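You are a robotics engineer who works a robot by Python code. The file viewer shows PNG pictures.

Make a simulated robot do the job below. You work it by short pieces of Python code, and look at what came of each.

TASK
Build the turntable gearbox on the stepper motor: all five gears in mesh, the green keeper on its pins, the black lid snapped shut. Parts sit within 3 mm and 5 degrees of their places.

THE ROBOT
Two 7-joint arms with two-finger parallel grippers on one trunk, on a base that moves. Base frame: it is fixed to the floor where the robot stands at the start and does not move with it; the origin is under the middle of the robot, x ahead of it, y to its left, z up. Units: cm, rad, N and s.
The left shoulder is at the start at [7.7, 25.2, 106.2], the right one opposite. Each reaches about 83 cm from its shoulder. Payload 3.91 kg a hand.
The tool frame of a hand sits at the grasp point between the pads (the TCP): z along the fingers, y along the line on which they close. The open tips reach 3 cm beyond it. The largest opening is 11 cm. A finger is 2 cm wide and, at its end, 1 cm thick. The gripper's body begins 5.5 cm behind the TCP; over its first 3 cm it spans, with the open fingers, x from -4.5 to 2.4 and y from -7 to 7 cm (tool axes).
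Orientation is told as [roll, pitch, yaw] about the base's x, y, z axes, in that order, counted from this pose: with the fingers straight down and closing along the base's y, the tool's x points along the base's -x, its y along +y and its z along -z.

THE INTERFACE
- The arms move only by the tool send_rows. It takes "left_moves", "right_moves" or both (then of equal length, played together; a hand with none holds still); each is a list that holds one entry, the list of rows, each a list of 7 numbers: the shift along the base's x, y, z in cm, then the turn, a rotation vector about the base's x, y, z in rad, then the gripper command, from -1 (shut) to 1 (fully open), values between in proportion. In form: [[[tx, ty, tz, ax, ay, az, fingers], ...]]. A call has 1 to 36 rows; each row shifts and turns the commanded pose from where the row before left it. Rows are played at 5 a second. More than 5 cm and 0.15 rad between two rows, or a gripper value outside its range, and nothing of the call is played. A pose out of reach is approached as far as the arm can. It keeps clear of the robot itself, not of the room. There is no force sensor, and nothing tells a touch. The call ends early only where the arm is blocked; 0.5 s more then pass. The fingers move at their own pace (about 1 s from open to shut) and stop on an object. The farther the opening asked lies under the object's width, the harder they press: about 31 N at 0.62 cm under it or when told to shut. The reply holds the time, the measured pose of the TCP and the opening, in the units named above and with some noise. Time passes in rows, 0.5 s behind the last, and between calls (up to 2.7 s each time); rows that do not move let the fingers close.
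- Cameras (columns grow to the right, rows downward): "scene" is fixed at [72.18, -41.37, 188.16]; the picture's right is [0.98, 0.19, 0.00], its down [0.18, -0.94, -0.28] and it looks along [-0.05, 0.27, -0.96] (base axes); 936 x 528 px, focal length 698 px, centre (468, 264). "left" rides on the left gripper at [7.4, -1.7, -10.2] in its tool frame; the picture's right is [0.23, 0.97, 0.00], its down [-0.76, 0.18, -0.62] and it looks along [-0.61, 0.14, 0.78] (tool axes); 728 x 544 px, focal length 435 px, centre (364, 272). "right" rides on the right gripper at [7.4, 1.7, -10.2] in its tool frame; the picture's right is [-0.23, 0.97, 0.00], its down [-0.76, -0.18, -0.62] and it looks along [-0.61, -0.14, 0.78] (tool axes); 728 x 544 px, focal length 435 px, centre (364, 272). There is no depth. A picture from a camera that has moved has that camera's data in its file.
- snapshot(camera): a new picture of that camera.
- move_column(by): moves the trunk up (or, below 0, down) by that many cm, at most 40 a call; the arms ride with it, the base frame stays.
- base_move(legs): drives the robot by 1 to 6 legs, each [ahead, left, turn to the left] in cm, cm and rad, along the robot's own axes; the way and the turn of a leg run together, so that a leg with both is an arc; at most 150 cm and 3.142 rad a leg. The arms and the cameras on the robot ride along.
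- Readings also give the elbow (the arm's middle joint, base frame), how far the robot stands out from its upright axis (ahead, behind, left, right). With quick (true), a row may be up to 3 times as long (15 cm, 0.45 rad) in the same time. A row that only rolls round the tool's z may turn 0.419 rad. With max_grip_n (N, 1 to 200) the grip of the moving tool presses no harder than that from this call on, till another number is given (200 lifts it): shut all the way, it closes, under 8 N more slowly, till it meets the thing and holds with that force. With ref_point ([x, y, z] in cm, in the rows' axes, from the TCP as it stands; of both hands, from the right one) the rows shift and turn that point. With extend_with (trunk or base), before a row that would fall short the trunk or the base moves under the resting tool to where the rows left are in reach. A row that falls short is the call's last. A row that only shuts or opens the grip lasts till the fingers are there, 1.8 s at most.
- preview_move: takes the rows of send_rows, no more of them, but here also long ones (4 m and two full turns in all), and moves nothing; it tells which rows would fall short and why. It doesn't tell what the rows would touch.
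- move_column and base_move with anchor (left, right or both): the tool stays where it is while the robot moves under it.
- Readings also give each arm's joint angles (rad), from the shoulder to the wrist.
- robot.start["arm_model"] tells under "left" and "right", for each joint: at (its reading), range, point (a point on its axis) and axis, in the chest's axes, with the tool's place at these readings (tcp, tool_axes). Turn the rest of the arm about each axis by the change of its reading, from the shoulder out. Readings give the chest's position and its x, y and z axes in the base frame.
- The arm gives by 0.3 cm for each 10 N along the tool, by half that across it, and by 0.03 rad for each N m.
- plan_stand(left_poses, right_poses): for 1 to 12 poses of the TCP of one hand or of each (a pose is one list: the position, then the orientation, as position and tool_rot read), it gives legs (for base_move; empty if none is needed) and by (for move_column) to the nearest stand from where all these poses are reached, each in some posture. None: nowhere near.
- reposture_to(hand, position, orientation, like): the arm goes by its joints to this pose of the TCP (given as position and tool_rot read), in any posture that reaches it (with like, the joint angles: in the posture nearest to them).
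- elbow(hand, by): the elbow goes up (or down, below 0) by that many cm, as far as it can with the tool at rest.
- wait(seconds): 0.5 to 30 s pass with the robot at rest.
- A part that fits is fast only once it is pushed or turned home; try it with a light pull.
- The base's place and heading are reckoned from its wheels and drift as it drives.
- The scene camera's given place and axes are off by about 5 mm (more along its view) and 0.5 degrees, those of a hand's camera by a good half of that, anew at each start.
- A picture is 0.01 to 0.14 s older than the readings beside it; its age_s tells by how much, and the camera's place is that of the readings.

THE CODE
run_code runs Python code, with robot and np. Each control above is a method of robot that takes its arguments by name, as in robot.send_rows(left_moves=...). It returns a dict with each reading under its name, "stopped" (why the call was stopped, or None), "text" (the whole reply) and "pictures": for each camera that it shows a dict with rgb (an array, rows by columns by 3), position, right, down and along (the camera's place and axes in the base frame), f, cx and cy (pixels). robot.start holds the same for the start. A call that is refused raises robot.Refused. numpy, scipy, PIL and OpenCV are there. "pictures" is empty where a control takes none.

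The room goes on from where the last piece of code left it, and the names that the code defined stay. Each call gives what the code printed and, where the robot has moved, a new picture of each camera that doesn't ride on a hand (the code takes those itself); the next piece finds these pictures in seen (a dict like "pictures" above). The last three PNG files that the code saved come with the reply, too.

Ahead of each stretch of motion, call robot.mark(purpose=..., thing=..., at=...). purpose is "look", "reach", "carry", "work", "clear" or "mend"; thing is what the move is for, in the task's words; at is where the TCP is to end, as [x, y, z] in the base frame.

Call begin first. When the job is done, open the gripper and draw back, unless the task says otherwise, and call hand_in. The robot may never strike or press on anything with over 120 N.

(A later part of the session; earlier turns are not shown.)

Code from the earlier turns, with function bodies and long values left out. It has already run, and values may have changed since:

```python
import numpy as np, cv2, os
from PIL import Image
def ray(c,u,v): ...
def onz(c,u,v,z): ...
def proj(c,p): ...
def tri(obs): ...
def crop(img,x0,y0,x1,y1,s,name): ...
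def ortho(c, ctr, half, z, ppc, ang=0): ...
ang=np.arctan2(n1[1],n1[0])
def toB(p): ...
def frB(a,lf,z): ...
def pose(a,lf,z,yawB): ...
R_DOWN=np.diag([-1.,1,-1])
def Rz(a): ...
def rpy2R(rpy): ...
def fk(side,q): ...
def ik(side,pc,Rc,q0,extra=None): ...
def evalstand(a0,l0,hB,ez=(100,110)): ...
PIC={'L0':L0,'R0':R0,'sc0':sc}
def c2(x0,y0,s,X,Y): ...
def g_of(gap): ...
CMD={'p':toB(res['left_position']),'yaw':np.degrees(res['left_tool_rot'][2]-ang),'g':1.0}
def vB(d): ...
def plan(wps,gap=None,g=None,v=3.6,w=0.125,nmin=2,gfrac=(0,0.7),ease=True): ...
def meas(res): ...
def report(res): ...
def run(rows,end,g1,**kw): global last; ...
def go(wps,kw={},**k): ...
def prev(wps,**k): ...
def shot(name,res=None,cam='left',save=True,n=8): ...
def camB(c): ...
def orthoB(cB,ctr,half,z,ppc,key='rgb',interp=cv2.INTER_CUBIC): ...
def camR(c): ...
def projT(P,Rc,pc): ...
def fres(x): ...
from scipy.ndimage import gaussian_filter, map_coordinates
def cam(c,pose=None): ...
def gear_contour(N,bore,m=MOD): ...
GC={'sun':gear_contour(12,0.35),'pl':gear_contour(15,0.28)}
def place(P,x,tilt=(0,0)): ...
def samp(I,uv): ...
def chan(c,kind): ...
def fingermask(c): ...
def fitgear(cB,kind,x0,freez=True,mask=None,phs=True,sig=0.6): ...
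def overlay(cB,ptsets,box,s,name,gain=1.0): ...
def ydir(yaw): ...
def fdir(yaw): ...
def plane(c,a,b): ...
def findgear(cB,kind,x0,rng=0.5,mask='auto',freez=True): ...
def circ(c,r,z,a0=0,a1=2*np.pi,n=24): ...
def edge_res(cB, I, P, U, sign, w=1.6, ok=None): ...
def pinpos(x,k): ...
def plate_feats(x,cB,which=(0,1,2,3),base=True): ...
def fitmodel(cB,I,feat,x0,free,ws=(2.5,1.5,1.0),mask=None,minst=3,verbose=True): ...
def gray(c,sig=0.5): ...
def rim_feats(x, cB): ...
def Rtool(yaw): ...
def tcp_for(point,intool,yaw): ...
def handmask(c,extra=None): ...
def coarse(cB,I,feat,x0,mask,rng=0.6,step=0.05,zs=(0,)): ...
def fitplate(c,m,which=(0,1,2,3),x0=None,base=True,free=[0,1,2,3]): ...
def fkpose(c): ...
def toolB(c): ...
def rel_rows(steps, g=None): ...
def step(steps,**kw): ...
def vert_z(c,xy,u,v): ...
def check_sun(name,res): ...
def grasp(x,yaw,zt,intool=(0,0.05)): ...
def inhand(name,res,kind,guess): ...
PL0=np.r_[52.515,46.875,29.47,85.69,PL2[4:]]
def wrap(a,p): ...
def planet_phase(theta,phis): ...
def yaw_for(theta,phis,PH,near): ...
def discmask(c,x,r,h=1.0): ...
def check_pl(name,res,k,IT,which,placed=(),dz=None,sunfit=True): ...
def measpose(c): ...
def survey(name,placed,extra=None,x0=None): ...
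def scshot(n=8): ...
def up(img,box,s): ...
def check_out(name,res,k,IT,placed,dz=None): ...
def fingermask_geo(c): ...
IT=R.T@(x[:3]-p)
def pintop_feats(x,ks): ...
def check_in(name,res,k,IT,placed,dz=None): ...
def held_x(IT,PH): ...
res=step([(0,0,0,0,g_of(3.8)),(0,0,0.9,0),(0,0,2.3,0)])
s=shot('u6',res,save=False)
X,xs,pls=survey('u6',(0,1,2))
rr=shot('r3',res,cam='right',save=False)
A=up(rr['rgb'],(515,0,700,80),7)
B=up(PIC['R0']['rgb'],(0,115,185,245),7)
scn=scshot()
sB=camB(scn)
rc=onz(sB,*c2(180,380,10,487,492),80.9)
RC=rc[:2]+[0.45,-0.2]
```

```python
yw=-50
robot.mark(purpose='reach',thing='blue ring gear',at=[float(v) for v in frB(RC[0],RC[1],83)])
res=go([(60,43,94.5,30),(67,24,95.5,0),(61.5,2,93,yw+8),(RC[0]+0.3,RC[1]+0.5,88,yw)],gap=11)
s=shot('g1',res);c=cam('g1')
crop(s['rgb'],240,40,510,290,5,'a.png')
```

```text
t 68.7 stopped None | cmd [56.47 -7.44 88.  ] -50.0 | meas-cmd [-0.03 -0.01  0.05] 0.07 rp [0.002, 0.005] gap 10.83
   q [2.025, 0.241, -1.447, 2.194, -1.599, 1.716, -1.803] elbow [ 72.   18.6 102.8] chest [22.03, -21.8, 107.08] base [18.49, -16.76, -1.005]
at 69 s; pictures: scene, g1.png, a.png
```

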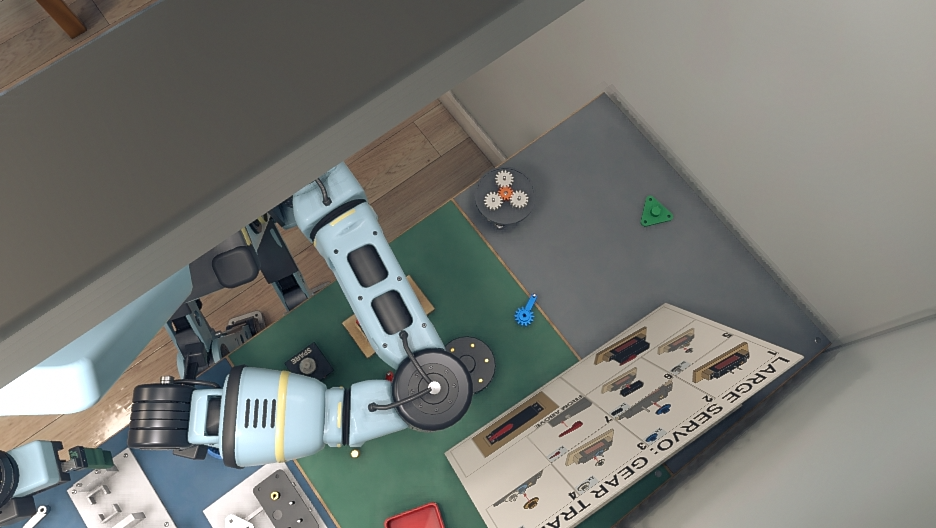

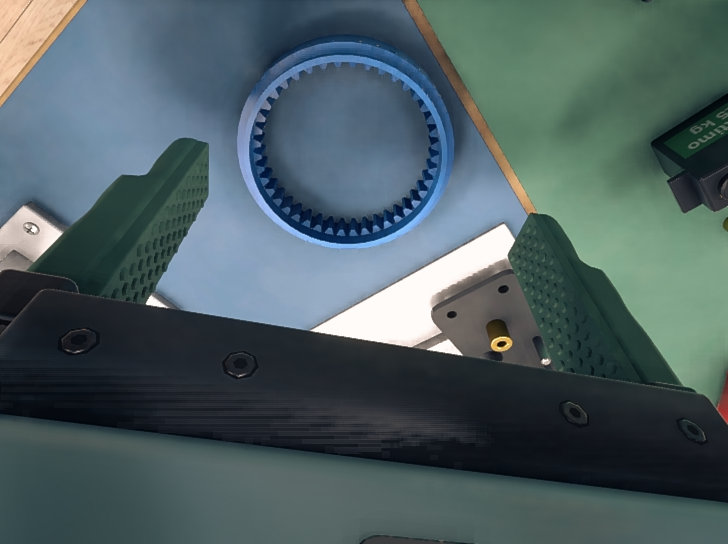

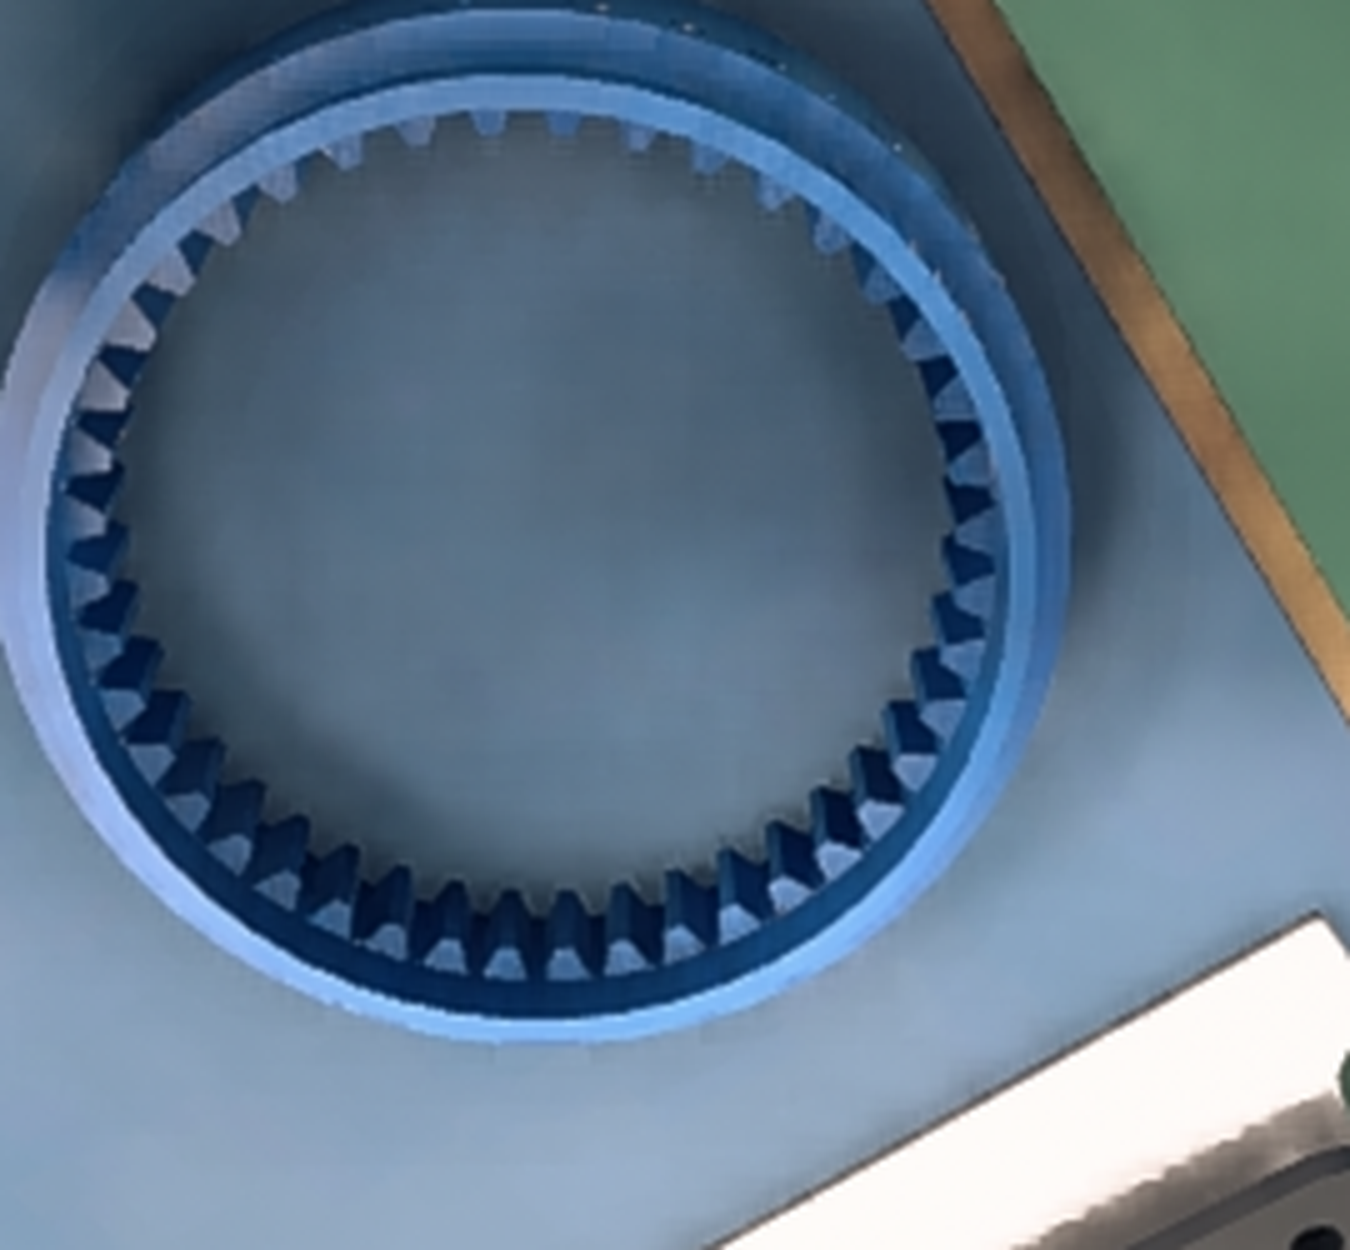

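```python
def ring_teeth():
    P=[];Nn=[]
    for k in range(42):
        c_,s_=np.cos(2*np.pi*k/42),np.sin(2*np.pi*k/42);R=np.array([[c_,-s_],[s_,c_]])
        for r,h in[(3.66,0.082),(3.73,0.106),(3.80,0.132),(3.87,0.16)]:
            for sg in(-1,1):
                n=np.array([-0.36,sg]);P.append(R@[r,sg*h]);Nn.append(R@n/np.linalg.norm(n))
        for h in(-0.025,0.025): P.append(R@[3.6,h]);Nn.append(R@[-1,0])
    return np.array(P),np.array(Nn)
RT=ring_teeth();PR=360/42
# ring x: a,l,z(teeth top),phase, lipIn r, lip dz, lipOut r, outer r, shoulder dz, bottom dz
def vis_ring(x,c,P):
    # visible through the lip's opening
    o=c['position'];t=(x[2]+x[5]-o[2])/(P[:,2]-o[2]);Q=o[:2]+(P[:,:2]-o[:2])*t[:,None]
    return np.linalg.norm(Q-x[:2],axis=1)<x[4]-0.06
def teeth_feat(x,ok):
    P=place(RT[0],x[:4]);U=place(RT[1],np.r_[0,0,0,x[3]]);return [(P[ok],U[ok],1)]
def ring_circles(x,c):
    v=c['position'][:2]-x[:2];a=np.arctan2(v[1],v[0])
    return [circ(x[:2],x[4],x[2]+x[5],n=90)+(-1,),circ(x[:2],x[6],x[2]+x[5],a-1.3,a+1.3,40)+(1,),circ(x[:2],x[7],x[2]+x[8],a-2.0,a+2.0,60)+(0,),circ(x[:2],x[7],x[2]+x[9],a-0.8,a+0.8,24)+(0,)]
def blue(c,sig=0.5): return gaussian_filter(c['avg'][...,2],sig)
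zt=80.55
for z in(80.55,81.3):
    Q=np.array([onz(c,*c2(240,40,5,*q),z) for q in[(520,110),(45,540),(1008,540),(540,1018),(200,888),(880,878),(180,246),(850,247)]])
    A=np.c_[2*Q[:,:2],np.ones(len(Q))];so=np.linalg.lstsq(A,(Q[:,:2]**2).sum(1),rcond=None)[0];print(z,so[:2],np.sqrt(so[2]+so[:2]@so[:2]))
Q=np.array([onz(c,*c2(240,40,5,*q),80.55) for q in[(488,135),(565,136),(110,458),(948,470),(508,948),(565,948),(208,797),(862,805),(238,240),(818,250)]])
A=np.c_[2*Q[:,:2],np.ones(len(Q))];so=np.linalg.lstsq(A,(Q[:,:2]**2).sum(1),rcond=None)[0];print('tips',so[:2],np.sqrt(so[2]+so[:2]@so[:2]),(np.degrees(np.arctan2(*(Q[:,:2]-so[:2]).T[::-1]))%PR).round(1))
RG=np.array([so[0],so[1],80.55,np.median(np.degrees(np.arctan2(*(Q[:,:2]-so[:2]).T[::-1]))%PR),4.02,0.7,4.27,4.57,0.4,-1.0])
ok=vis_ring(RG,c,place(RT[0],RG[:4]))
RG=fitmodel(c,blue(c),lambda x:teeth_feat(x,ok),RG,[0,1,2,3],ws=(2,1.5,1.0),minst=5);print(RG.round(3))
RG=fitmodel(c,blue(c),lambda x:ring_circles(x,c),RG,[4,5,6,7,8,9],ws=(3,2,1.5,1.0),minst=3);print(RG.round(3))
overlay(c,[f[0] for f in teeth_feat(RG,ok)+ring_circles(RG,c)],(225,25,470,260),6,'a.png',1.2)
```

```text
80.55 [56.27365301 -8.6473463 ] 4.132110638449277
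81.3 [56.02060242 -8.40889445] 3.956944395045682
tips [56.03624679 -8.41195907] 3.6446757109015526 [1.  0.4 0.2 1.5 0.8 0.9 0.9 1.1 0.5 0.8]
  n 384 / 397 rms 0.52 sd [0.005 0.004 0.014 0.018]
[56.021 -8.391 80.61   0.79   4.02   0.7    4.27   4.57   0.4   -1.   ]
  n 210 / 214 rms 0.25 sd [0.001 0.004 0.002 0.002 0.009 0.021]
[56.021 -8.391 80.61   0.79   3.974  0.7    4.199  4.546  0.29  -0.686]
at 69 s; pictures: a.png
```

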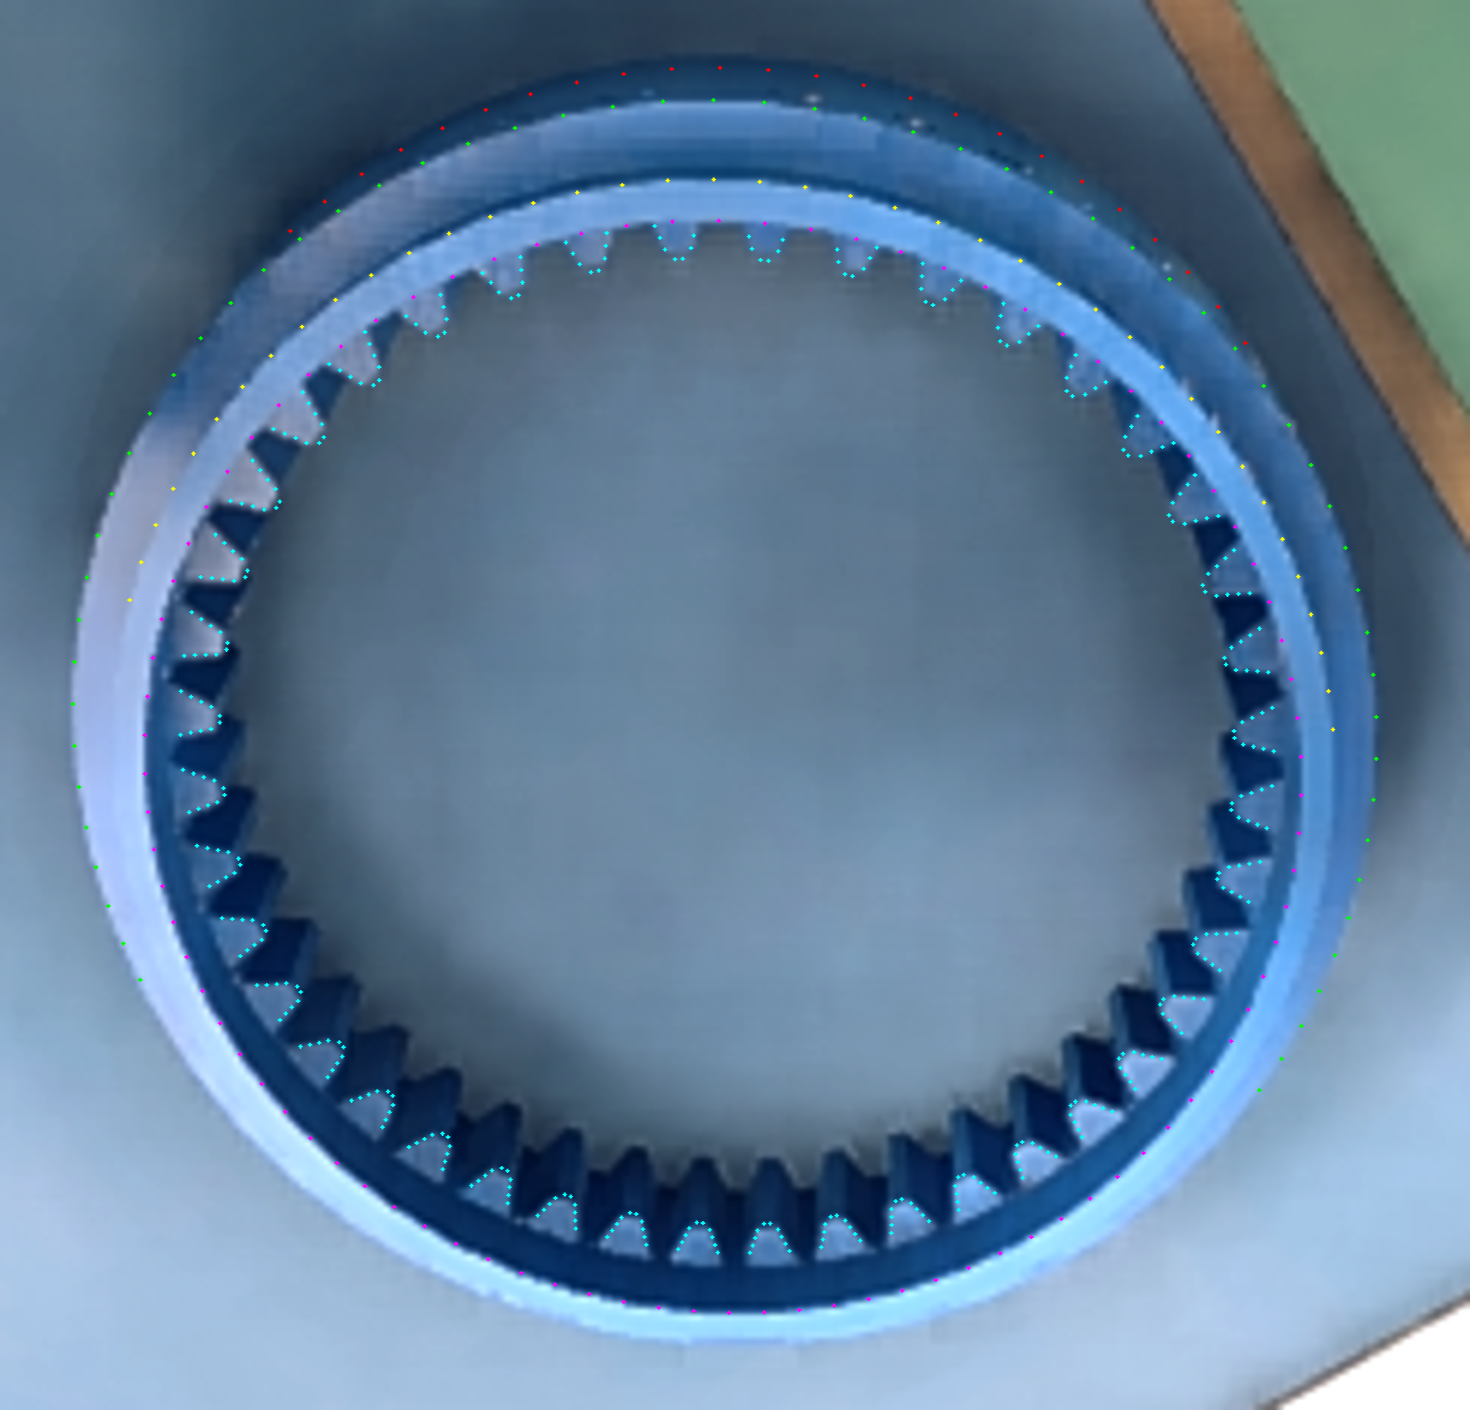

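```python
print('white plate corner',onz(c,504,223,80).round(1))
t=tcp_for([RG[0]+0.03,RG[1]-0.03,80.56],[0,0.05,2.45],-50);print(t)
wps=[(t[0],t[1],85.3,-50),(t[0],t[1],t[2],-50)]
prev(wps)
rows,end,g1=plan(wps,v=1.8);rows.append([0,0,0,0,0,0,-1.0])
res=run(rows,end,-1.0)
s=shot('g2',res);c2r=cam('g2')
```

```text
white plate corner [63.5 -4.5 80. ]
[56.01248911 -8.45333879 83.01      ]
3 every row is in reach
t 71.3 stopped None | cmd [56.01 -8.45 83.01] -50.0 | meas-cmd [0.03 0.15 0.03] 0.07 rp [0.0, 0.005] gap 8.77
   q [1.96, 0.222, -1.559, 2.164, -1.726, 1.644, -1.812] elbow [ 71.8  18.1 100.4] chest [22.04, -21.81, 107.03] base [18.49, -16.76, -1.005]
at 71 s; pictures: scene, g2.png
```

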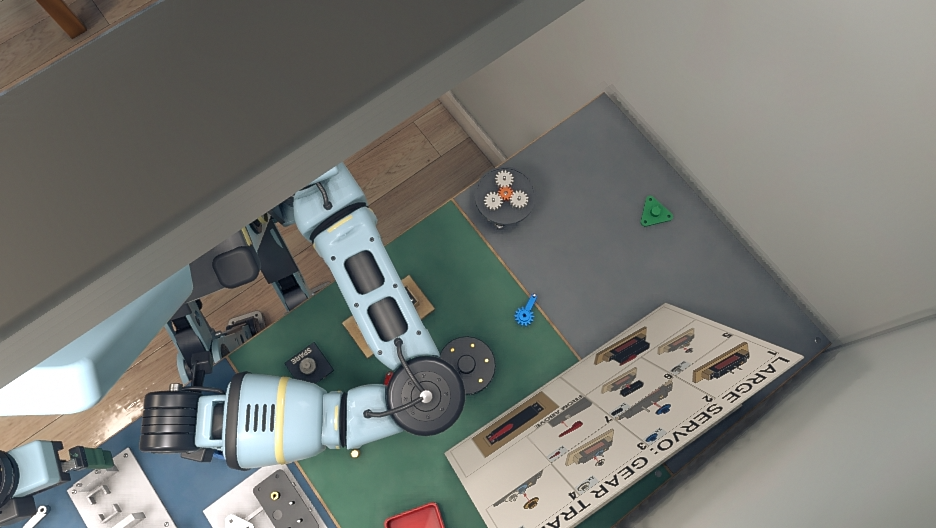

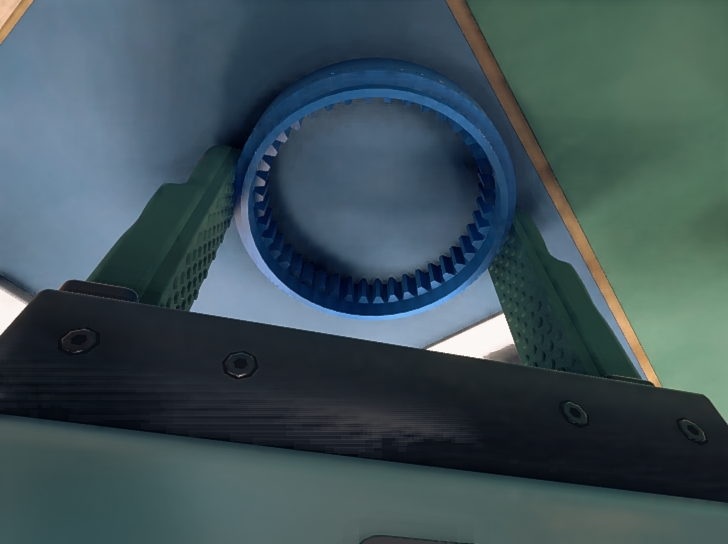

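```python
def ring_teeth(rt=3.64):
    P=[];Nn=[]
    for k in range(42):
        c_,s_=np.cos(2*np.pi*k/42),np.sin(2*np.pi*k/42);R=np.array([[c_,-s_],[s_,c_]])
        for r,h in[(3.69,0.088),(3.75,0.11),(3.81,0.134),(3.87,0.16)]:
            for sg in(-1,1):
                n=np.array([-0.38,sg]);P.append(R@[r,sg*h]);Nn.append(R@n/np.linalg.norm(n))
        for h in(-0.025,0.025): P.append(R@[rt,h]);Nn.append(R@[-1,0])
    return np.array(P),np.array(Nn)
RT=ring_teeth()
def ring_all(x,c,ok): return teeth_feat(x,ok)+ring_circles(x,c)[:3]
cg1=cam('g1')
RG1=RG.copy();ok1=vis_ring(RG1,cg1,place(RT[0],RG1[:4]))
RG1=fitmodel(cg1,blue(cg1),lambda x:teeth_feat(x,ok1),RG1,[0,1,2,3],ws=(1.5,1.0),minst=5)
RG1=fitmodel(cg1,blue(cg1),lambda x:ring_circles(x,cg1)[:3],RG1,[4,5,6,7,8],ws=(2,1.5,1.0),minst=3);print(RG1.round(3))
def fitring(c,x0,I=None,tilt=False):
    I=blue(c) if I is None else I;x=x0.copy()
    ft=lambda x:ring_circles(x,c)[:2]
    o=coarse(c,gaussian_filter(I,0.6),ft,x,None,rng=0.4,zs=(-0.15,0,0.15));x[:3]+=o
    x=fitmodel(c,I,ft,x,[0,1,2],ws=(2.5,1.5,1.0),minst=3)
    ok=vis_ring(x,c,place(RT[0],x[:4]));best=[]
    for ph in np.arange(0,PR,0.25):
        xx=x.copy();xx[3]=ph;ok=vis_ring(xx,c,place(RT[0],xx[:4]));P,U,_=teeth_feat(xx,ok)[0]
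        best.append((np.mean(samp(I,proj(c,P-0.04*U))-samp(I,proj(c,P+0.04*U))),ph))
    x[3]=max(best)[1];ok=vis_ring(x,c,place(RT[0],x[:4]));xl=x.copy()
    xt=fitmodel(c,I,lambda x:teeth_feat(x,ok),x,[0,1,2,3],ws=(1.5,1.0),minst=4)
    x=fitmodel(c,I,lambda x:teeth_feat(x,ok),x,[3],ws=(1.5,1.0),minst=4,verbose=False)
    print('by lip',x[:4].round(3),'by teeth',xt[:4].round(3))
    return x,xt,ok
c=c2r;p,R=toolB(PIC['g2'])
RG2,RGt,ok=fitring(c,RG1)
print('in tool',(R.T@(RG2[:3]-p)).round(3),(R.T@(RGt[:3]-p)).round(3))
overlay(c,[f[0] for f in teeth_feat(RG2,ok)+ring_circles(RG2,c)],(220,45,530,330),5,'a.png',1.6)
```

```text
n 374 / 378 rms 0.35 sd [0.003 0.003 0.009 0.016]
  n 189 / 190 rms 0.24 sd [0.001 0.004 0.002 0.002 0.009]
[56.047 -8.419 80.516  0.802  3.994  0.711  4.22   4.568  0.298 -0.686]
  n 119 / 130 rms 0.25 sd [0.002 0.002 0.004]
  n 296 / 366 rms 0.38 sd [0.003 0.003 0.006 0.015]
by lip [56.021 -8.366 80.705  0.783] by teeth [56.026 -8.372 80.691  0.787]
in tool [0.062 0.063 2.305] [0.053 0.063 2.319]
at 71 s; pictures: a.png
```

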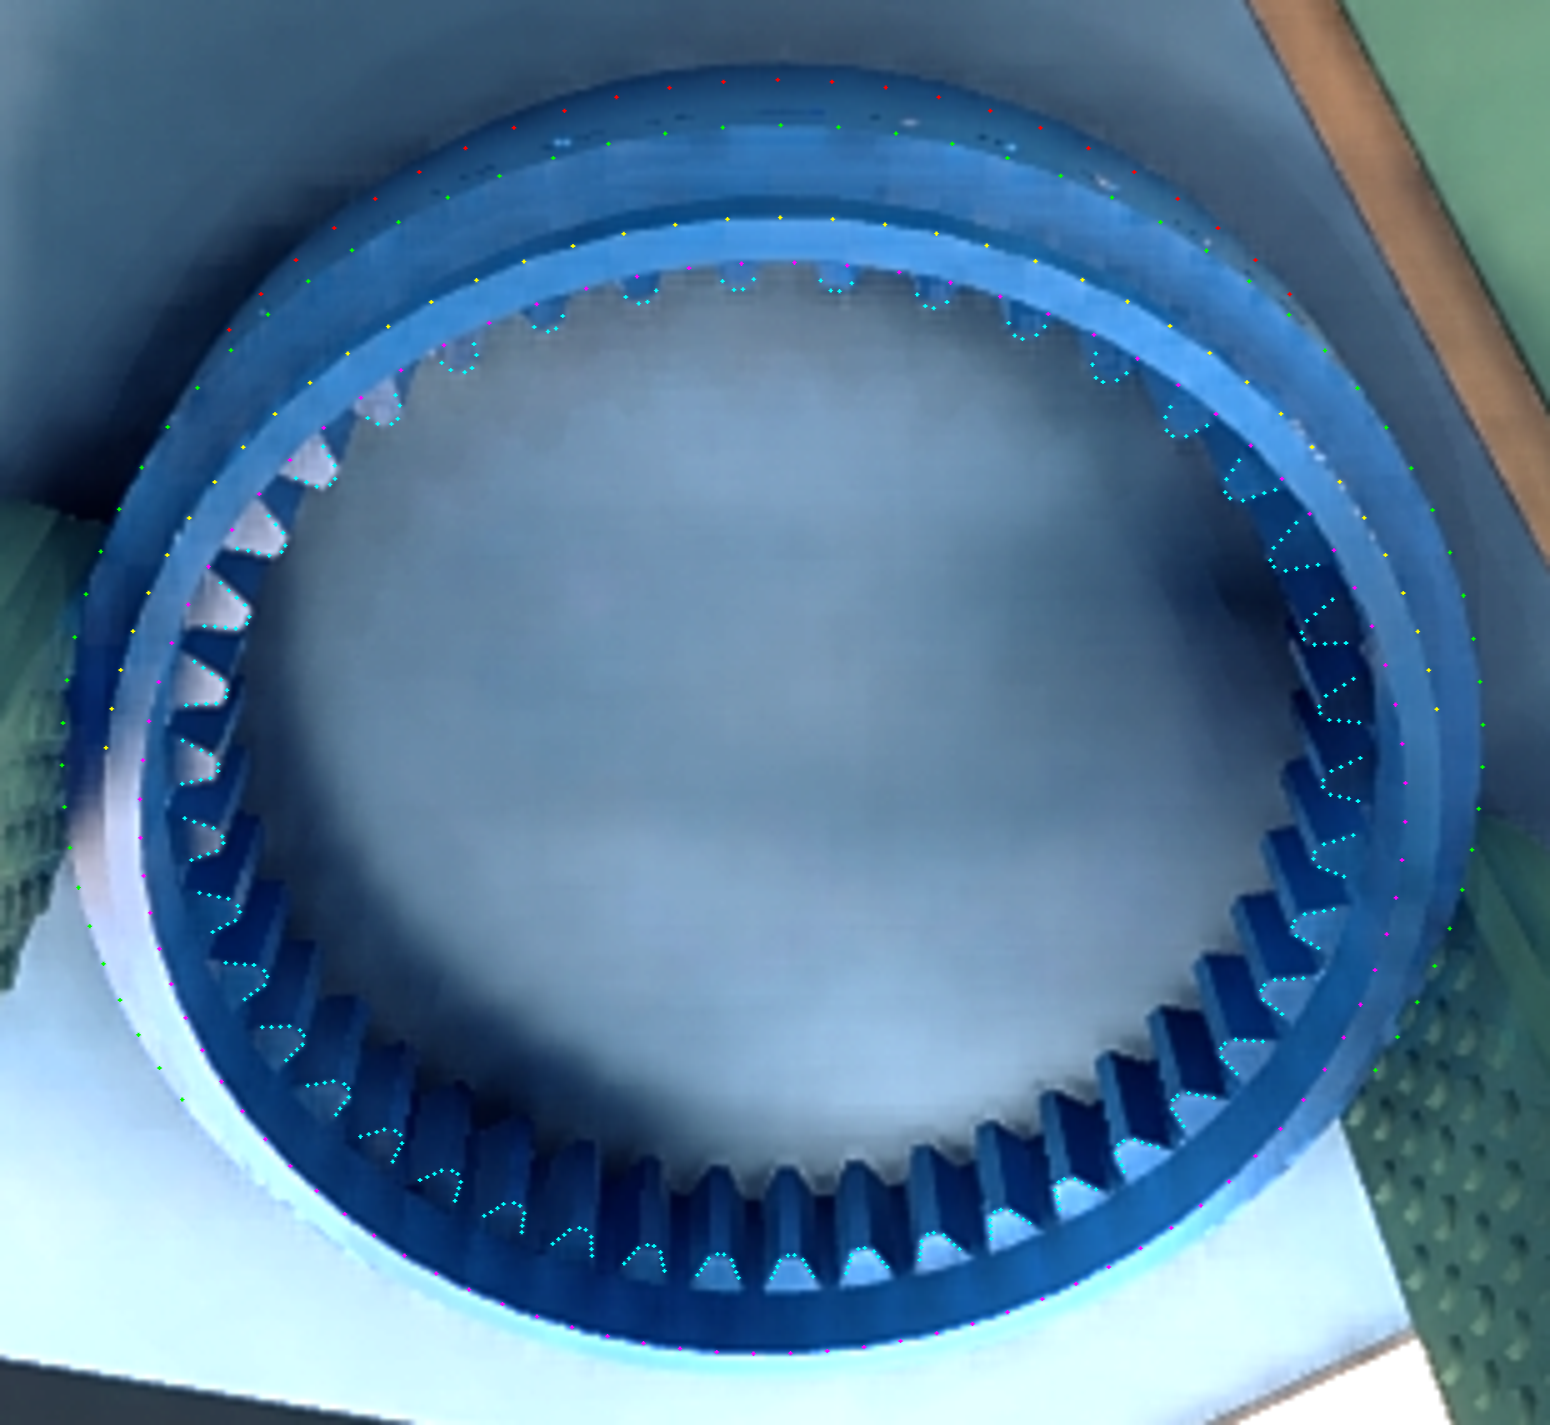

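```python
RIT=np.array([0.058,0.063,2.31]);RPH=(0.785+50)%PR
xy=RG2[:2]+3.64*fdir(RG2[3]+PR*round((-50-13-RG2[3])/PR));print('tooth bottom dz',vert_z(c,xy,*c2(220,45,5,788,1167))-vert_z(c,xy,*c2(220,45,5,791,1255)))
yw=30+wrap(26.65-RPH-30,PR);t=tcp_for([52.68,46.9,85.7+3.0],RIT,yw);print(yw,t)
wps=[(56.3,-8,86.5,-50),(61.5,3,93.5,-38),(66.5,24,96,-2),(58.5,43,95,yw-3),(t[0]+0.4,t[1]-0.3,93.2,yw),(t[0],t[1],t[2],yw)]
prev(wps+[(t[0],t[1],t[2]-2.3,yw)])
robot.mark(purpose='carry',thing='blue ring gear',at=[float(v) for v in frB(t[0],t[1],t[2]-2.0)])
res=go(wps,v=3.3)
s=shot('g3',res);c=cam('g3')
```

```text
tooth bottom dz -1.038800190658037
27.293571428571425 [52.76043142 46.87060976 91.01      ]
22 every row is in reach
t 76.3 stopped None | cmd [52.76 46.87 91.01] 27.3 | meas-cmd [-0.07  0.06  0.09] -0.11 rp [0.001, 0.003] gap 8.77
   q [2.049, 2.457, -1.389, 2.419, -1.431, 1.607, -2.429] elbow [ 22.4  51.3 108.6] chest [22.05, -21.8, 107.06] base [18.49, -16.76, -1.005]
at 76 s; pictures: scene, g3.png
```

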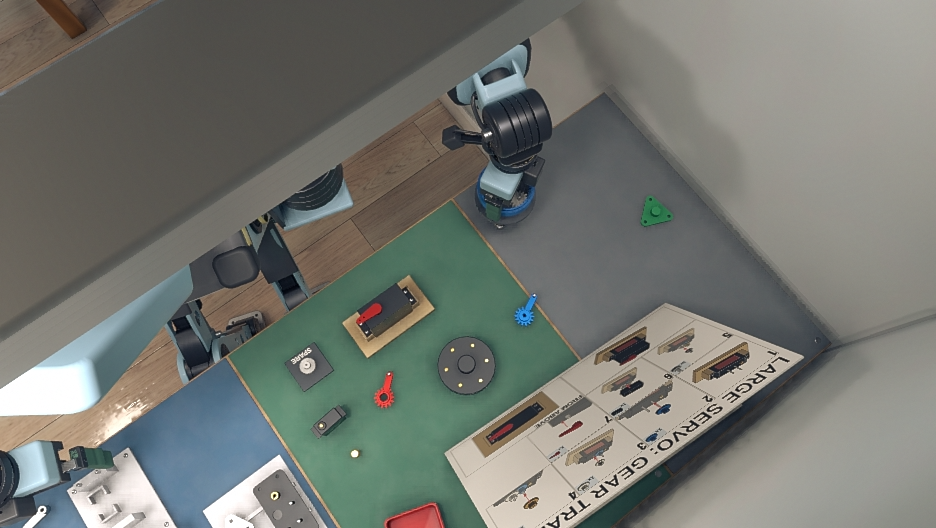

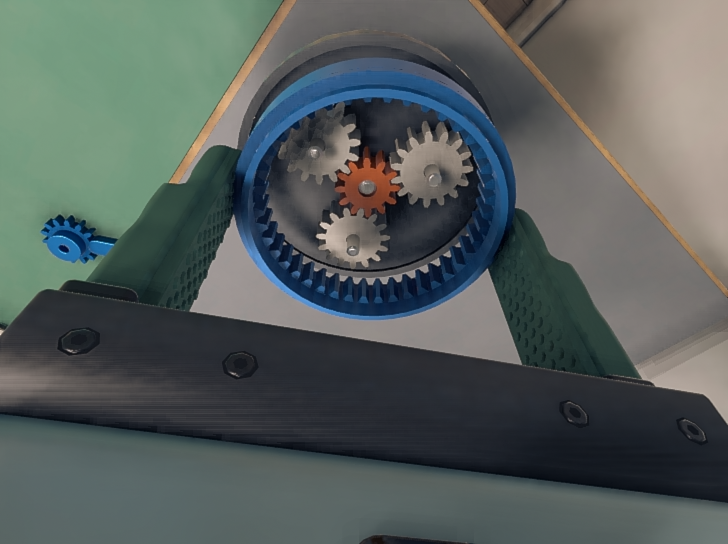

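```python
def ringmask(c,x):
    # pixels covered by the ring or outside its opening
    m=np.zeros((544,728),np.uint8);a=np.zeros_like(m);b=np.zeros_like(m)
    cv2.fillConvexPoly(a,proj(c,circ(x[:2],3.6,x[2]-1.04,n=80)[0]).astype(np.int32),1);cv2.fillConvexPoly(b,proj(c,circ(x[:2],3.6,x[2],n=80)[0]).astype(np.int32),1)
    cv2.fillConvexPoly(m,proj(c,circ(x[:2],x[4],x[2]+x[5],n=80)[0]).astype(np.int32),1)
    inner=cv2.erode(a&b&m,np.ones((3,3),np.uint8))>0
    body=np.zeros_like(m);cv2.fillConvexPoly(body,cv2.convexHull(proj(c,np.vstack([circ(x[:2],4.6,x[2]+dz,n=60)[0] for dz in(-1.1,0.3,0.7)])).astype(np.int32)),1)
    return ~inner,(cv2.dilate(body,np.ones((5,5),np.uint8))>0)&~inner
def gears_feat(y):
    # y: z, then (a,l,phase) x3 planets, sun
    Fs=[]
    for j in range(4):
        P,Nn=GC['pl' if j<3 else 'sun'];n=len(P)-30;g=y[1+3*j:4+3*j]
        Fs.append((place(P[:n],np.r_[g[:2],y[0],g[2]]),place(Nn[:n],np.r_[0,0,0,g[2]]),1))
    return Fs
def check_ring(name,res,zplate,ctr,box=(220,20,530,330)):
    s=PIC[name];c=cam(name);p,R=toolB(s)
    x0=RG1.copy();x0[:3]=p+R@RIT;x0[3]=(CMD['yaw']+RPH)%PR
    A=s['avg'];I=gaussian_filter(A[...,2]-0.6*A[...,0],0.5)
    ft=lambda x:[(P,U,0) for P,U,sg in ring_circles(x,c)[:3]]
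    x=fitmodel(c,blue(c),ft,x0,[0,1,2],ws=(2,1.5,1.0),minst=3);ok=vis_ring(x,c,place(RT[0],x[:4]))
    x=fitmodel(c,I,lambda x:teeth_feat(x,ok),x,[3],ws=(1.5,1.0),minst=3)
    print('ring',x[:4].round(3),'in tool',(R.T@(x[:3]-p)).round(3),'ph',round((x[3]-CMD['yaw'])%PR,2))
    mi,mb=ringmask(c,x);m=handmask(s)|mb
    X0=PL0.copy();X0[:2]=ctr;X0[3]=zplate
    xs,sco,_=findgear(c,'sun',np.r_[ctr,zplate+0.98],rng=0.35,mask=mi,freez=False);X0[:2]=xs[:2]
    y=[zplate+0.98]
    for j in range(3):
        g_,sco,_=findgear(c,'pl',np.r_[pinpos(X0,j),zplate+0.98],rng=0.1,mask=mi,freez=False);y+=[g_[0],g_[1],g_[3]]
    y=np.array(y+[xs[0],xs[1],xs[3]])
    Ig=gaussian_filter(A[...,0],0.5)
    y=fitmodel(c,Ig,gears_feat,y,list(range(1,13)),ws=(1.5,1.0),mask=mi,minst=6,verbose=False)
    G=y[1:10].reshape(3,3);ce=G[:,:2].mean(0);rad=np.linalg.norm(G[:,:2]-ce,axis=1)
    for j in range(3): m|=discmask(c,np.r_[G[j,:2],y[0]],1.6)
    X0[:2]=ce;X=fitmodel(c,gray(c),lambda x:rim_feats(x,c),X0,[0,1,3],ws=(3,2,1.2),mask=m,minst=2)
    print('rim',X[[0,1,3]].round(3),'planet centroid',ce.round(3),'radii',rad.round(3),'sun',y[10:].round(3))
    # rescale the gears about the camera so that their mean radius is 2.43
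    k_=2.43/rad.mean();o=c['position'];zg=o[2]+(y[0]-o[2])*k_
    print('gear top by spacing',round(zg,3),'by rim',round(X[3]+0.98,3),'used',y[0].round(3))
    overlay(c,[f[0] for f in gears_feat(y)+rim_feats(X,c)+teeth_feat(x,ok)],box,5,'a.png',1.5)
    return x,X,y,zg
def mesh_solve(c,x,y,zg):
    o=c['position'];G=y[1:10].reshape(3,3).copy();G[:,:2]=o[:2]+(G[:,:2]-o[:2])*(zg-o[2])/(y[0]-o[2]);ce=G[:,:2].mean(0)
    th=np.degrees(np.arctan2(*(G[:,:2]-ce).T[::-1]));want=th+wrap(G[:,2]+12-th,24)*15/42
    e=wrap(want-x[3],PR);print('centre to go',(ce-x[:2]).round(3),'turn per planet',e.round(2),'ring bottom above gear tops',round(x[2]-1.04-zg,3),'angles',(th%120).round(2))
    return ce-x[:2],e
x,X,y,zg=check_ring('g3',res,85.68,[52.68,46.9])
d,e=mesh_solve(cam('g3'),x,y,zg);d,e=mesh_solve(cam('g3'),x,y,X[3]+0.98)
```

```text
n 162 / 190 rms 0.35 sd [0.001 0.001 0.003]
  n 288 / 366 rms 0.44 sd [0.016]
ring [52.68  46.899 88.707  0.962] in tool [0.058 0.062 2.303] ph 7.95
  n 100 / 240 rms 0.26 sd [0.002 0.002 0.006]
rim [52.915 46.818 85.57 ] planet centroid [52.888 46.803] radii [2.391 2.407 2.397] sun [52.909 46.82  11.706]
gear top by spacing 86.468 by rim 86.55 used 86.66
centre to go [ 0.284 -0.031] turn per planet [ 0.02 -0.23  0.29] ring bottom above gear tops 1.199 angles [26.6  26.67 26.97]
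centre to go [ 0.251 -0.059] turn per planet [ 0.02 -0.23  0.29] ring bottom above gear tops 1.117 angles [26.6  26.67 26.97]
at 76 s; pictures: a.png
```

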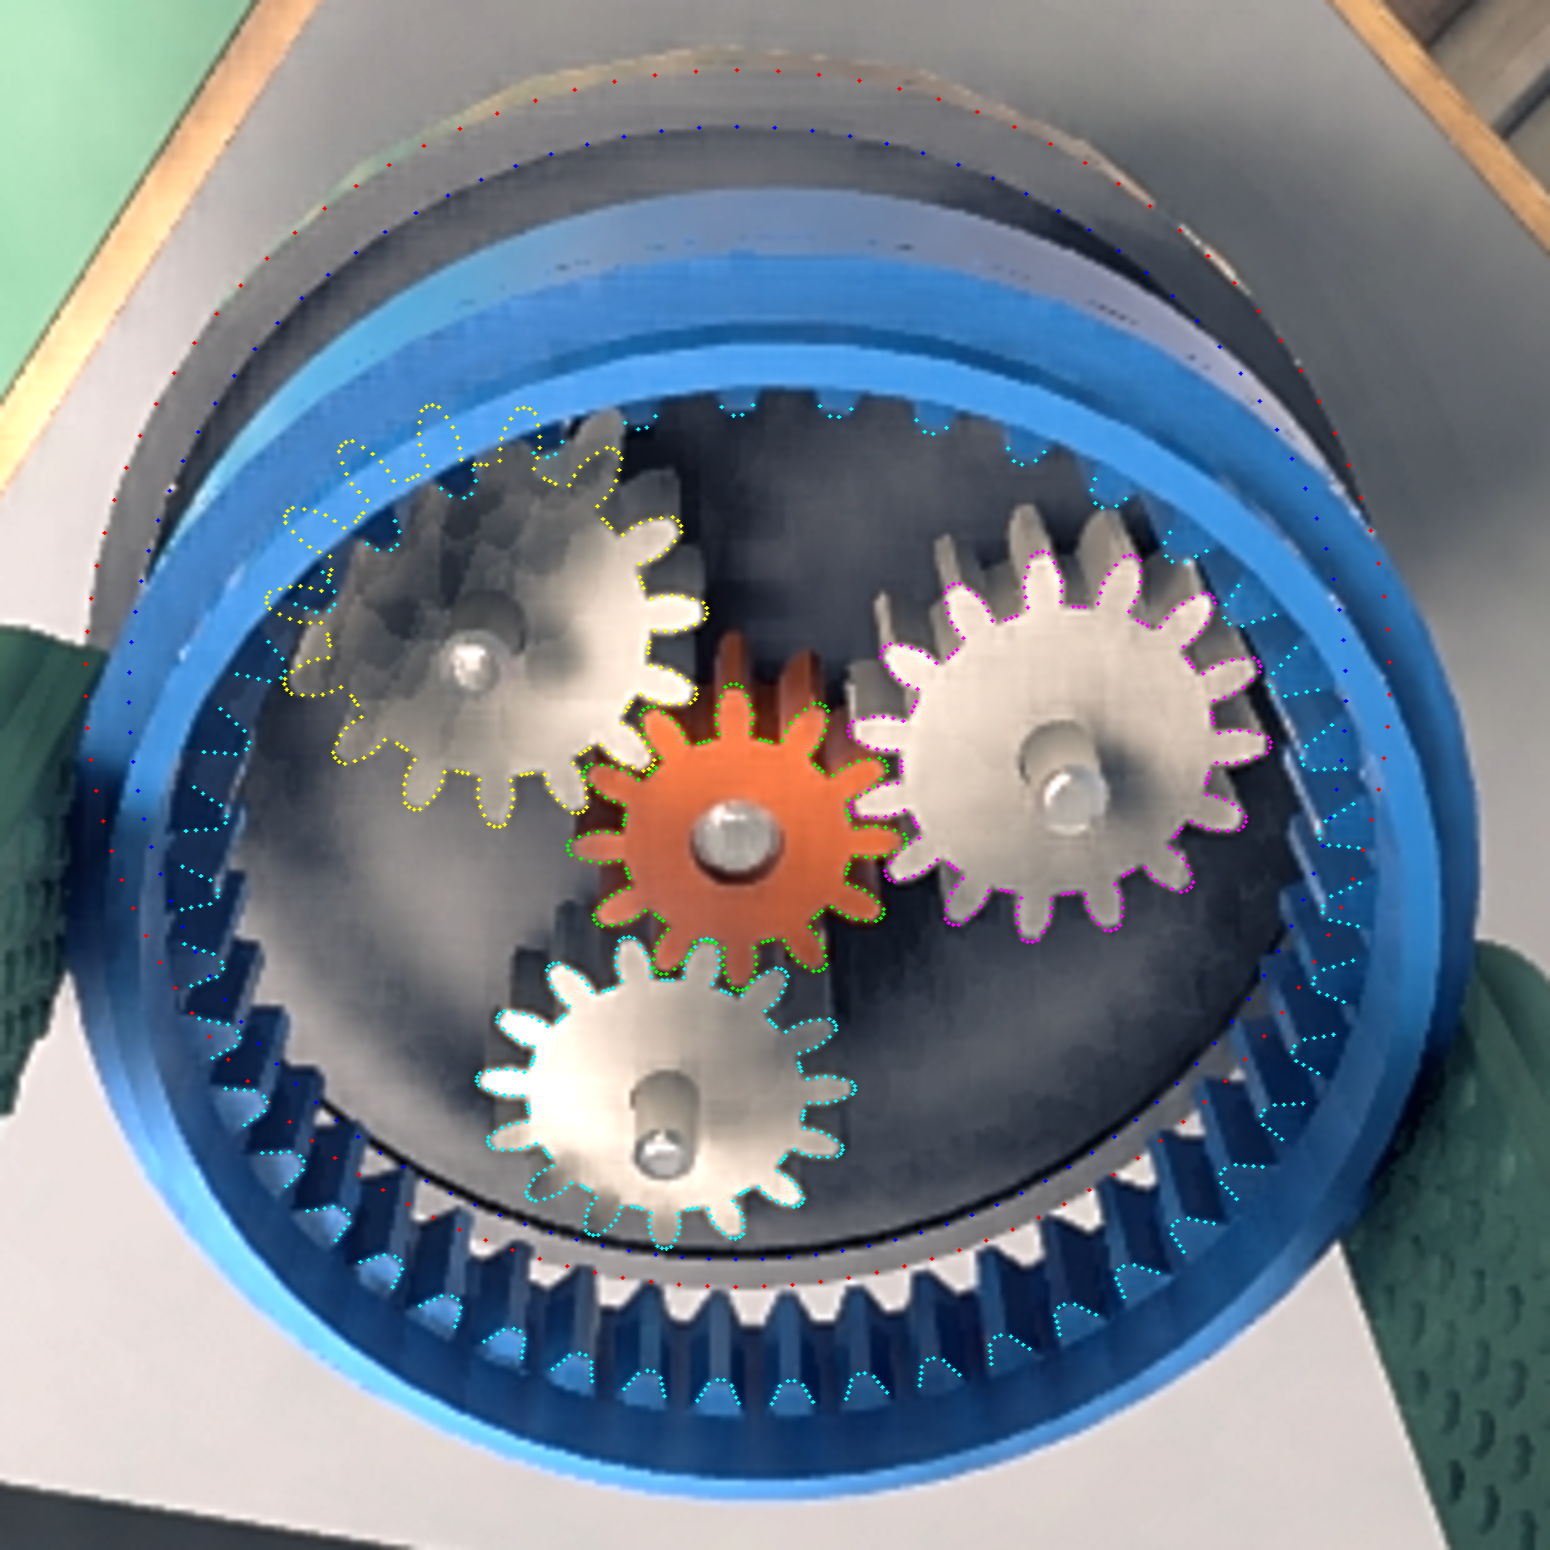

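```python
res=step([(0.25,-0.065,-0.3,0.02),(0,0,-0.35,0),(0,0,-0.22,0)])
s=shot('g4',res,save=False)
x,X,y,zg=check_ring('g4',res,85.57,[52.92,46.83])
d,e=mesh_solve(cam('g4'),x,y,zg);d,e=mesh_solve(cam('g4'),x,y,X[3]+0.98);print('rim - ring',(X[:2]-x[:2]).round(3))
```

```text
t 77.4 stopped None | cmd [53.01 46.81 90.14] 27.3 | meas-cmd [0.04 0.03 0.07] -0.13 rp [0.001, 0.003] gap 8.77
   q [2.063, 2.445, -1.424, 2.419, -1.457, 1.599, -2.421] elbow [ 22.7  51.  108.2] chest [21.91, -21.78, 107.01] base [18.49, -16.76, -1.005]
  n 165 / 190 rms 0.34 sd [0.001 0.001 0.003]
  n 295 / 366 rms 0.42 sd [0.015]
ring [52.93  46.835 87.837  0.982] in tool [0.058 0.063 2.303] ph 7.95
  n 80 / 240 rms 0.31 sd [0.002 0.002 0.012]
rim [52.837 46.817 85.618] planet centroid [52.879 46.865] radii [2.419 2.437 2.423] sun [52.899 46.882 11.713]
gear top by spacing 86.53 by rim 86.598 used 86.55
centre to go [-0.042  0.037] turn per planet [-0.05 -0.21  0.32] ring bottom above gear tops 0.267 angles [26.57 26.72 27.02]
centre to go [-0.07   0.012] turn per planet [-0.05 -0.21  0.32] ring bottom above gear tops 0.199 angles [26.57 26.72 27.02]
rim - ring [-0.093 -0.017]
at 77 s; pictures: scene, a.png
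```

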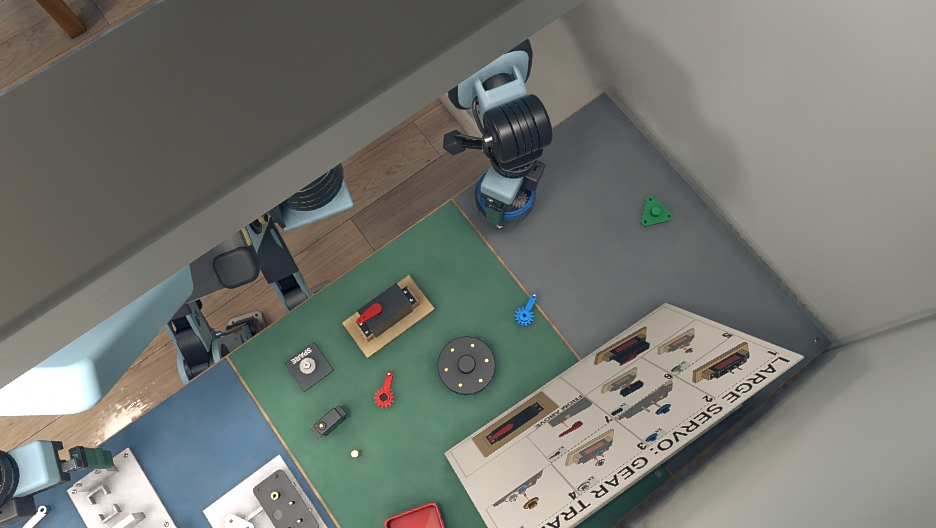

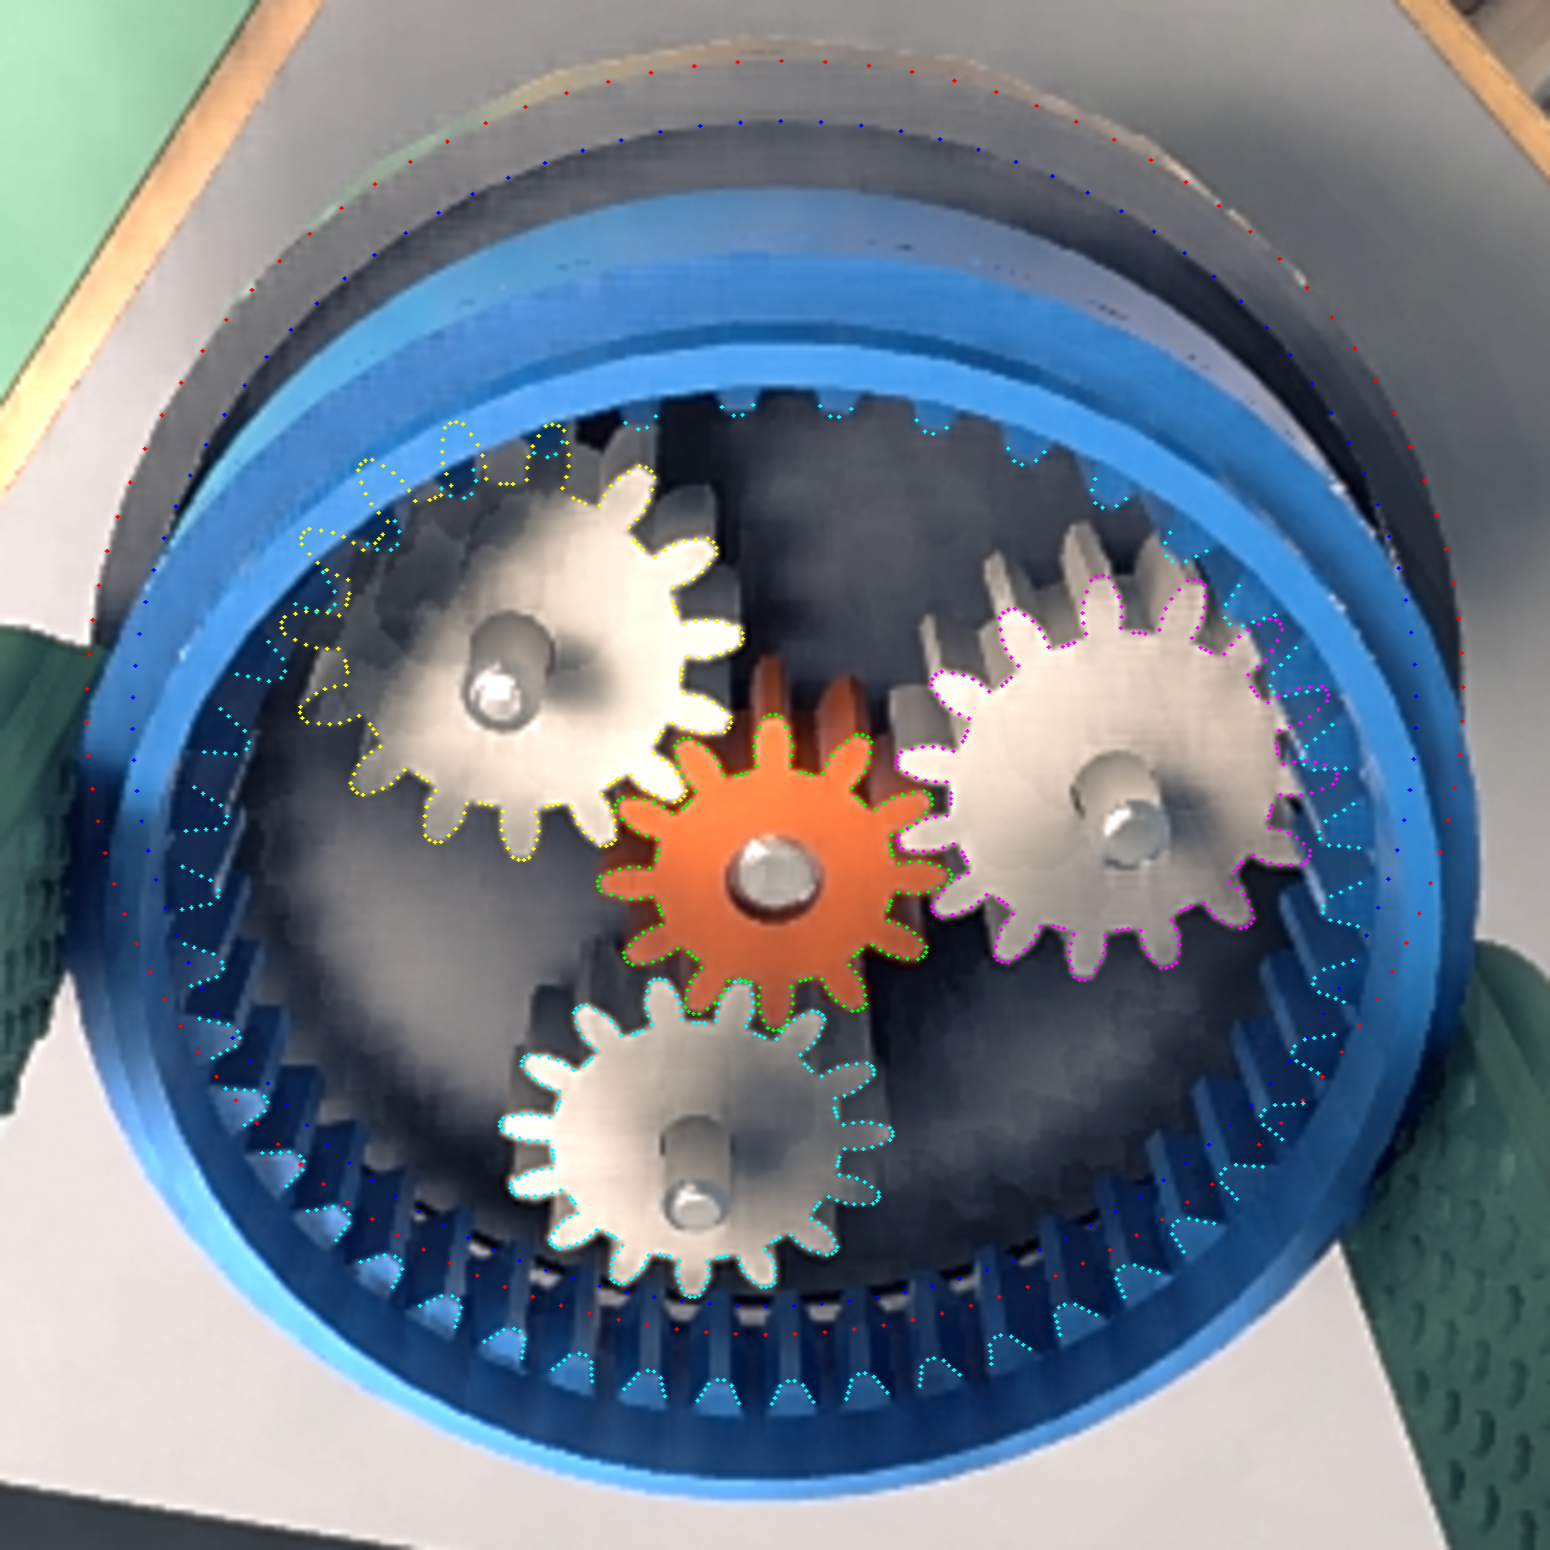

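```python
c=cam('g4');mi,mb=ringmask(c,x)
yy=fitmodel(c,gaussian_filter(PIC['g4']['avg'][...,0],0.5),gears_feat,y,list(range(13)),ws=(1.5,1.0,1.0),mask=mi,minst=6,verbose=False);print('z by size',yy[0].round(3))
d,e=mesh_solve(c,x,y,(yy[0]+zg+X[3]+0.98)/3)
res=step([(d[0],d[1],-0.05,float(e.mean())),(0,0,-0.15,0),(0,0,-0.17,0),(0,0,-0.18,0)])
s=shot('g5',res,save=False)
x,X,y,zg=check_ring('g5',res,85.58,[52.87,46.86])
d,e=mesh_solve(cam('g5'),x,y,zg);d,e=mesh_solve(cam('g5'),x,y,X[3]+0.98);print('rim - ring',(X[:2]-x[:2]).round(3))
```

```text
z by size 86.595
centre to go [-0.06   0.021] turn per planet [-0.05 -0.21  0.32] ring bottom above gear tops 0.223 angles [26.57 26.72 27.02]
t 78.5 stopped None | cmd [52.95 46.83 89.59] 27.3 | meas-cmd [0.01 0.24 0.08] -0.15 rp [0.001, 0.003] gap 8.77
   q [2.063, 2.449, -1.445, 2.421, -1.475, 1.583, -2.426] elbow [ 22.8  51.3 108.6] chest [21.91, -21.77, 107.01] base [18.49, -16.76, -1.005]
  n 165 / 190 rms 0.34 sd [0.001 0.001 0.003]
  n 314 / 366 rms 0.41 sd [0.014]
ring [52.869 46.856 87.287  1.006] in tool [0.059 0.063 2.303] ph 7.96
  n 76 / 240 rms 0.25 sd [0.002 0.002 0.014]
rim [52.872 46.76  85.62 ] planet centroid [52.906 46.816] radii [2.419 2.426 2.423] sun [52.934 46.822 11.79 ]
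gear top by spacing 86.519 by rim 86.6 used 86.56
centre to go [ 0.054 -0.024] turn per planet [ 0.18 -0.42  0.39] ring bottom above gear tops -0.272 angles [26.7  26.7  26.84]
centre to go [ 0.02  -0.055] turn per planet [ 0.18 -0.42  0.39] ring bottom above gear tops -0.353 angles [26.7  26.7  26.84]
rim - ring [ 0.003 -0.096]
at 79 s; pictures: scene, a.png
```

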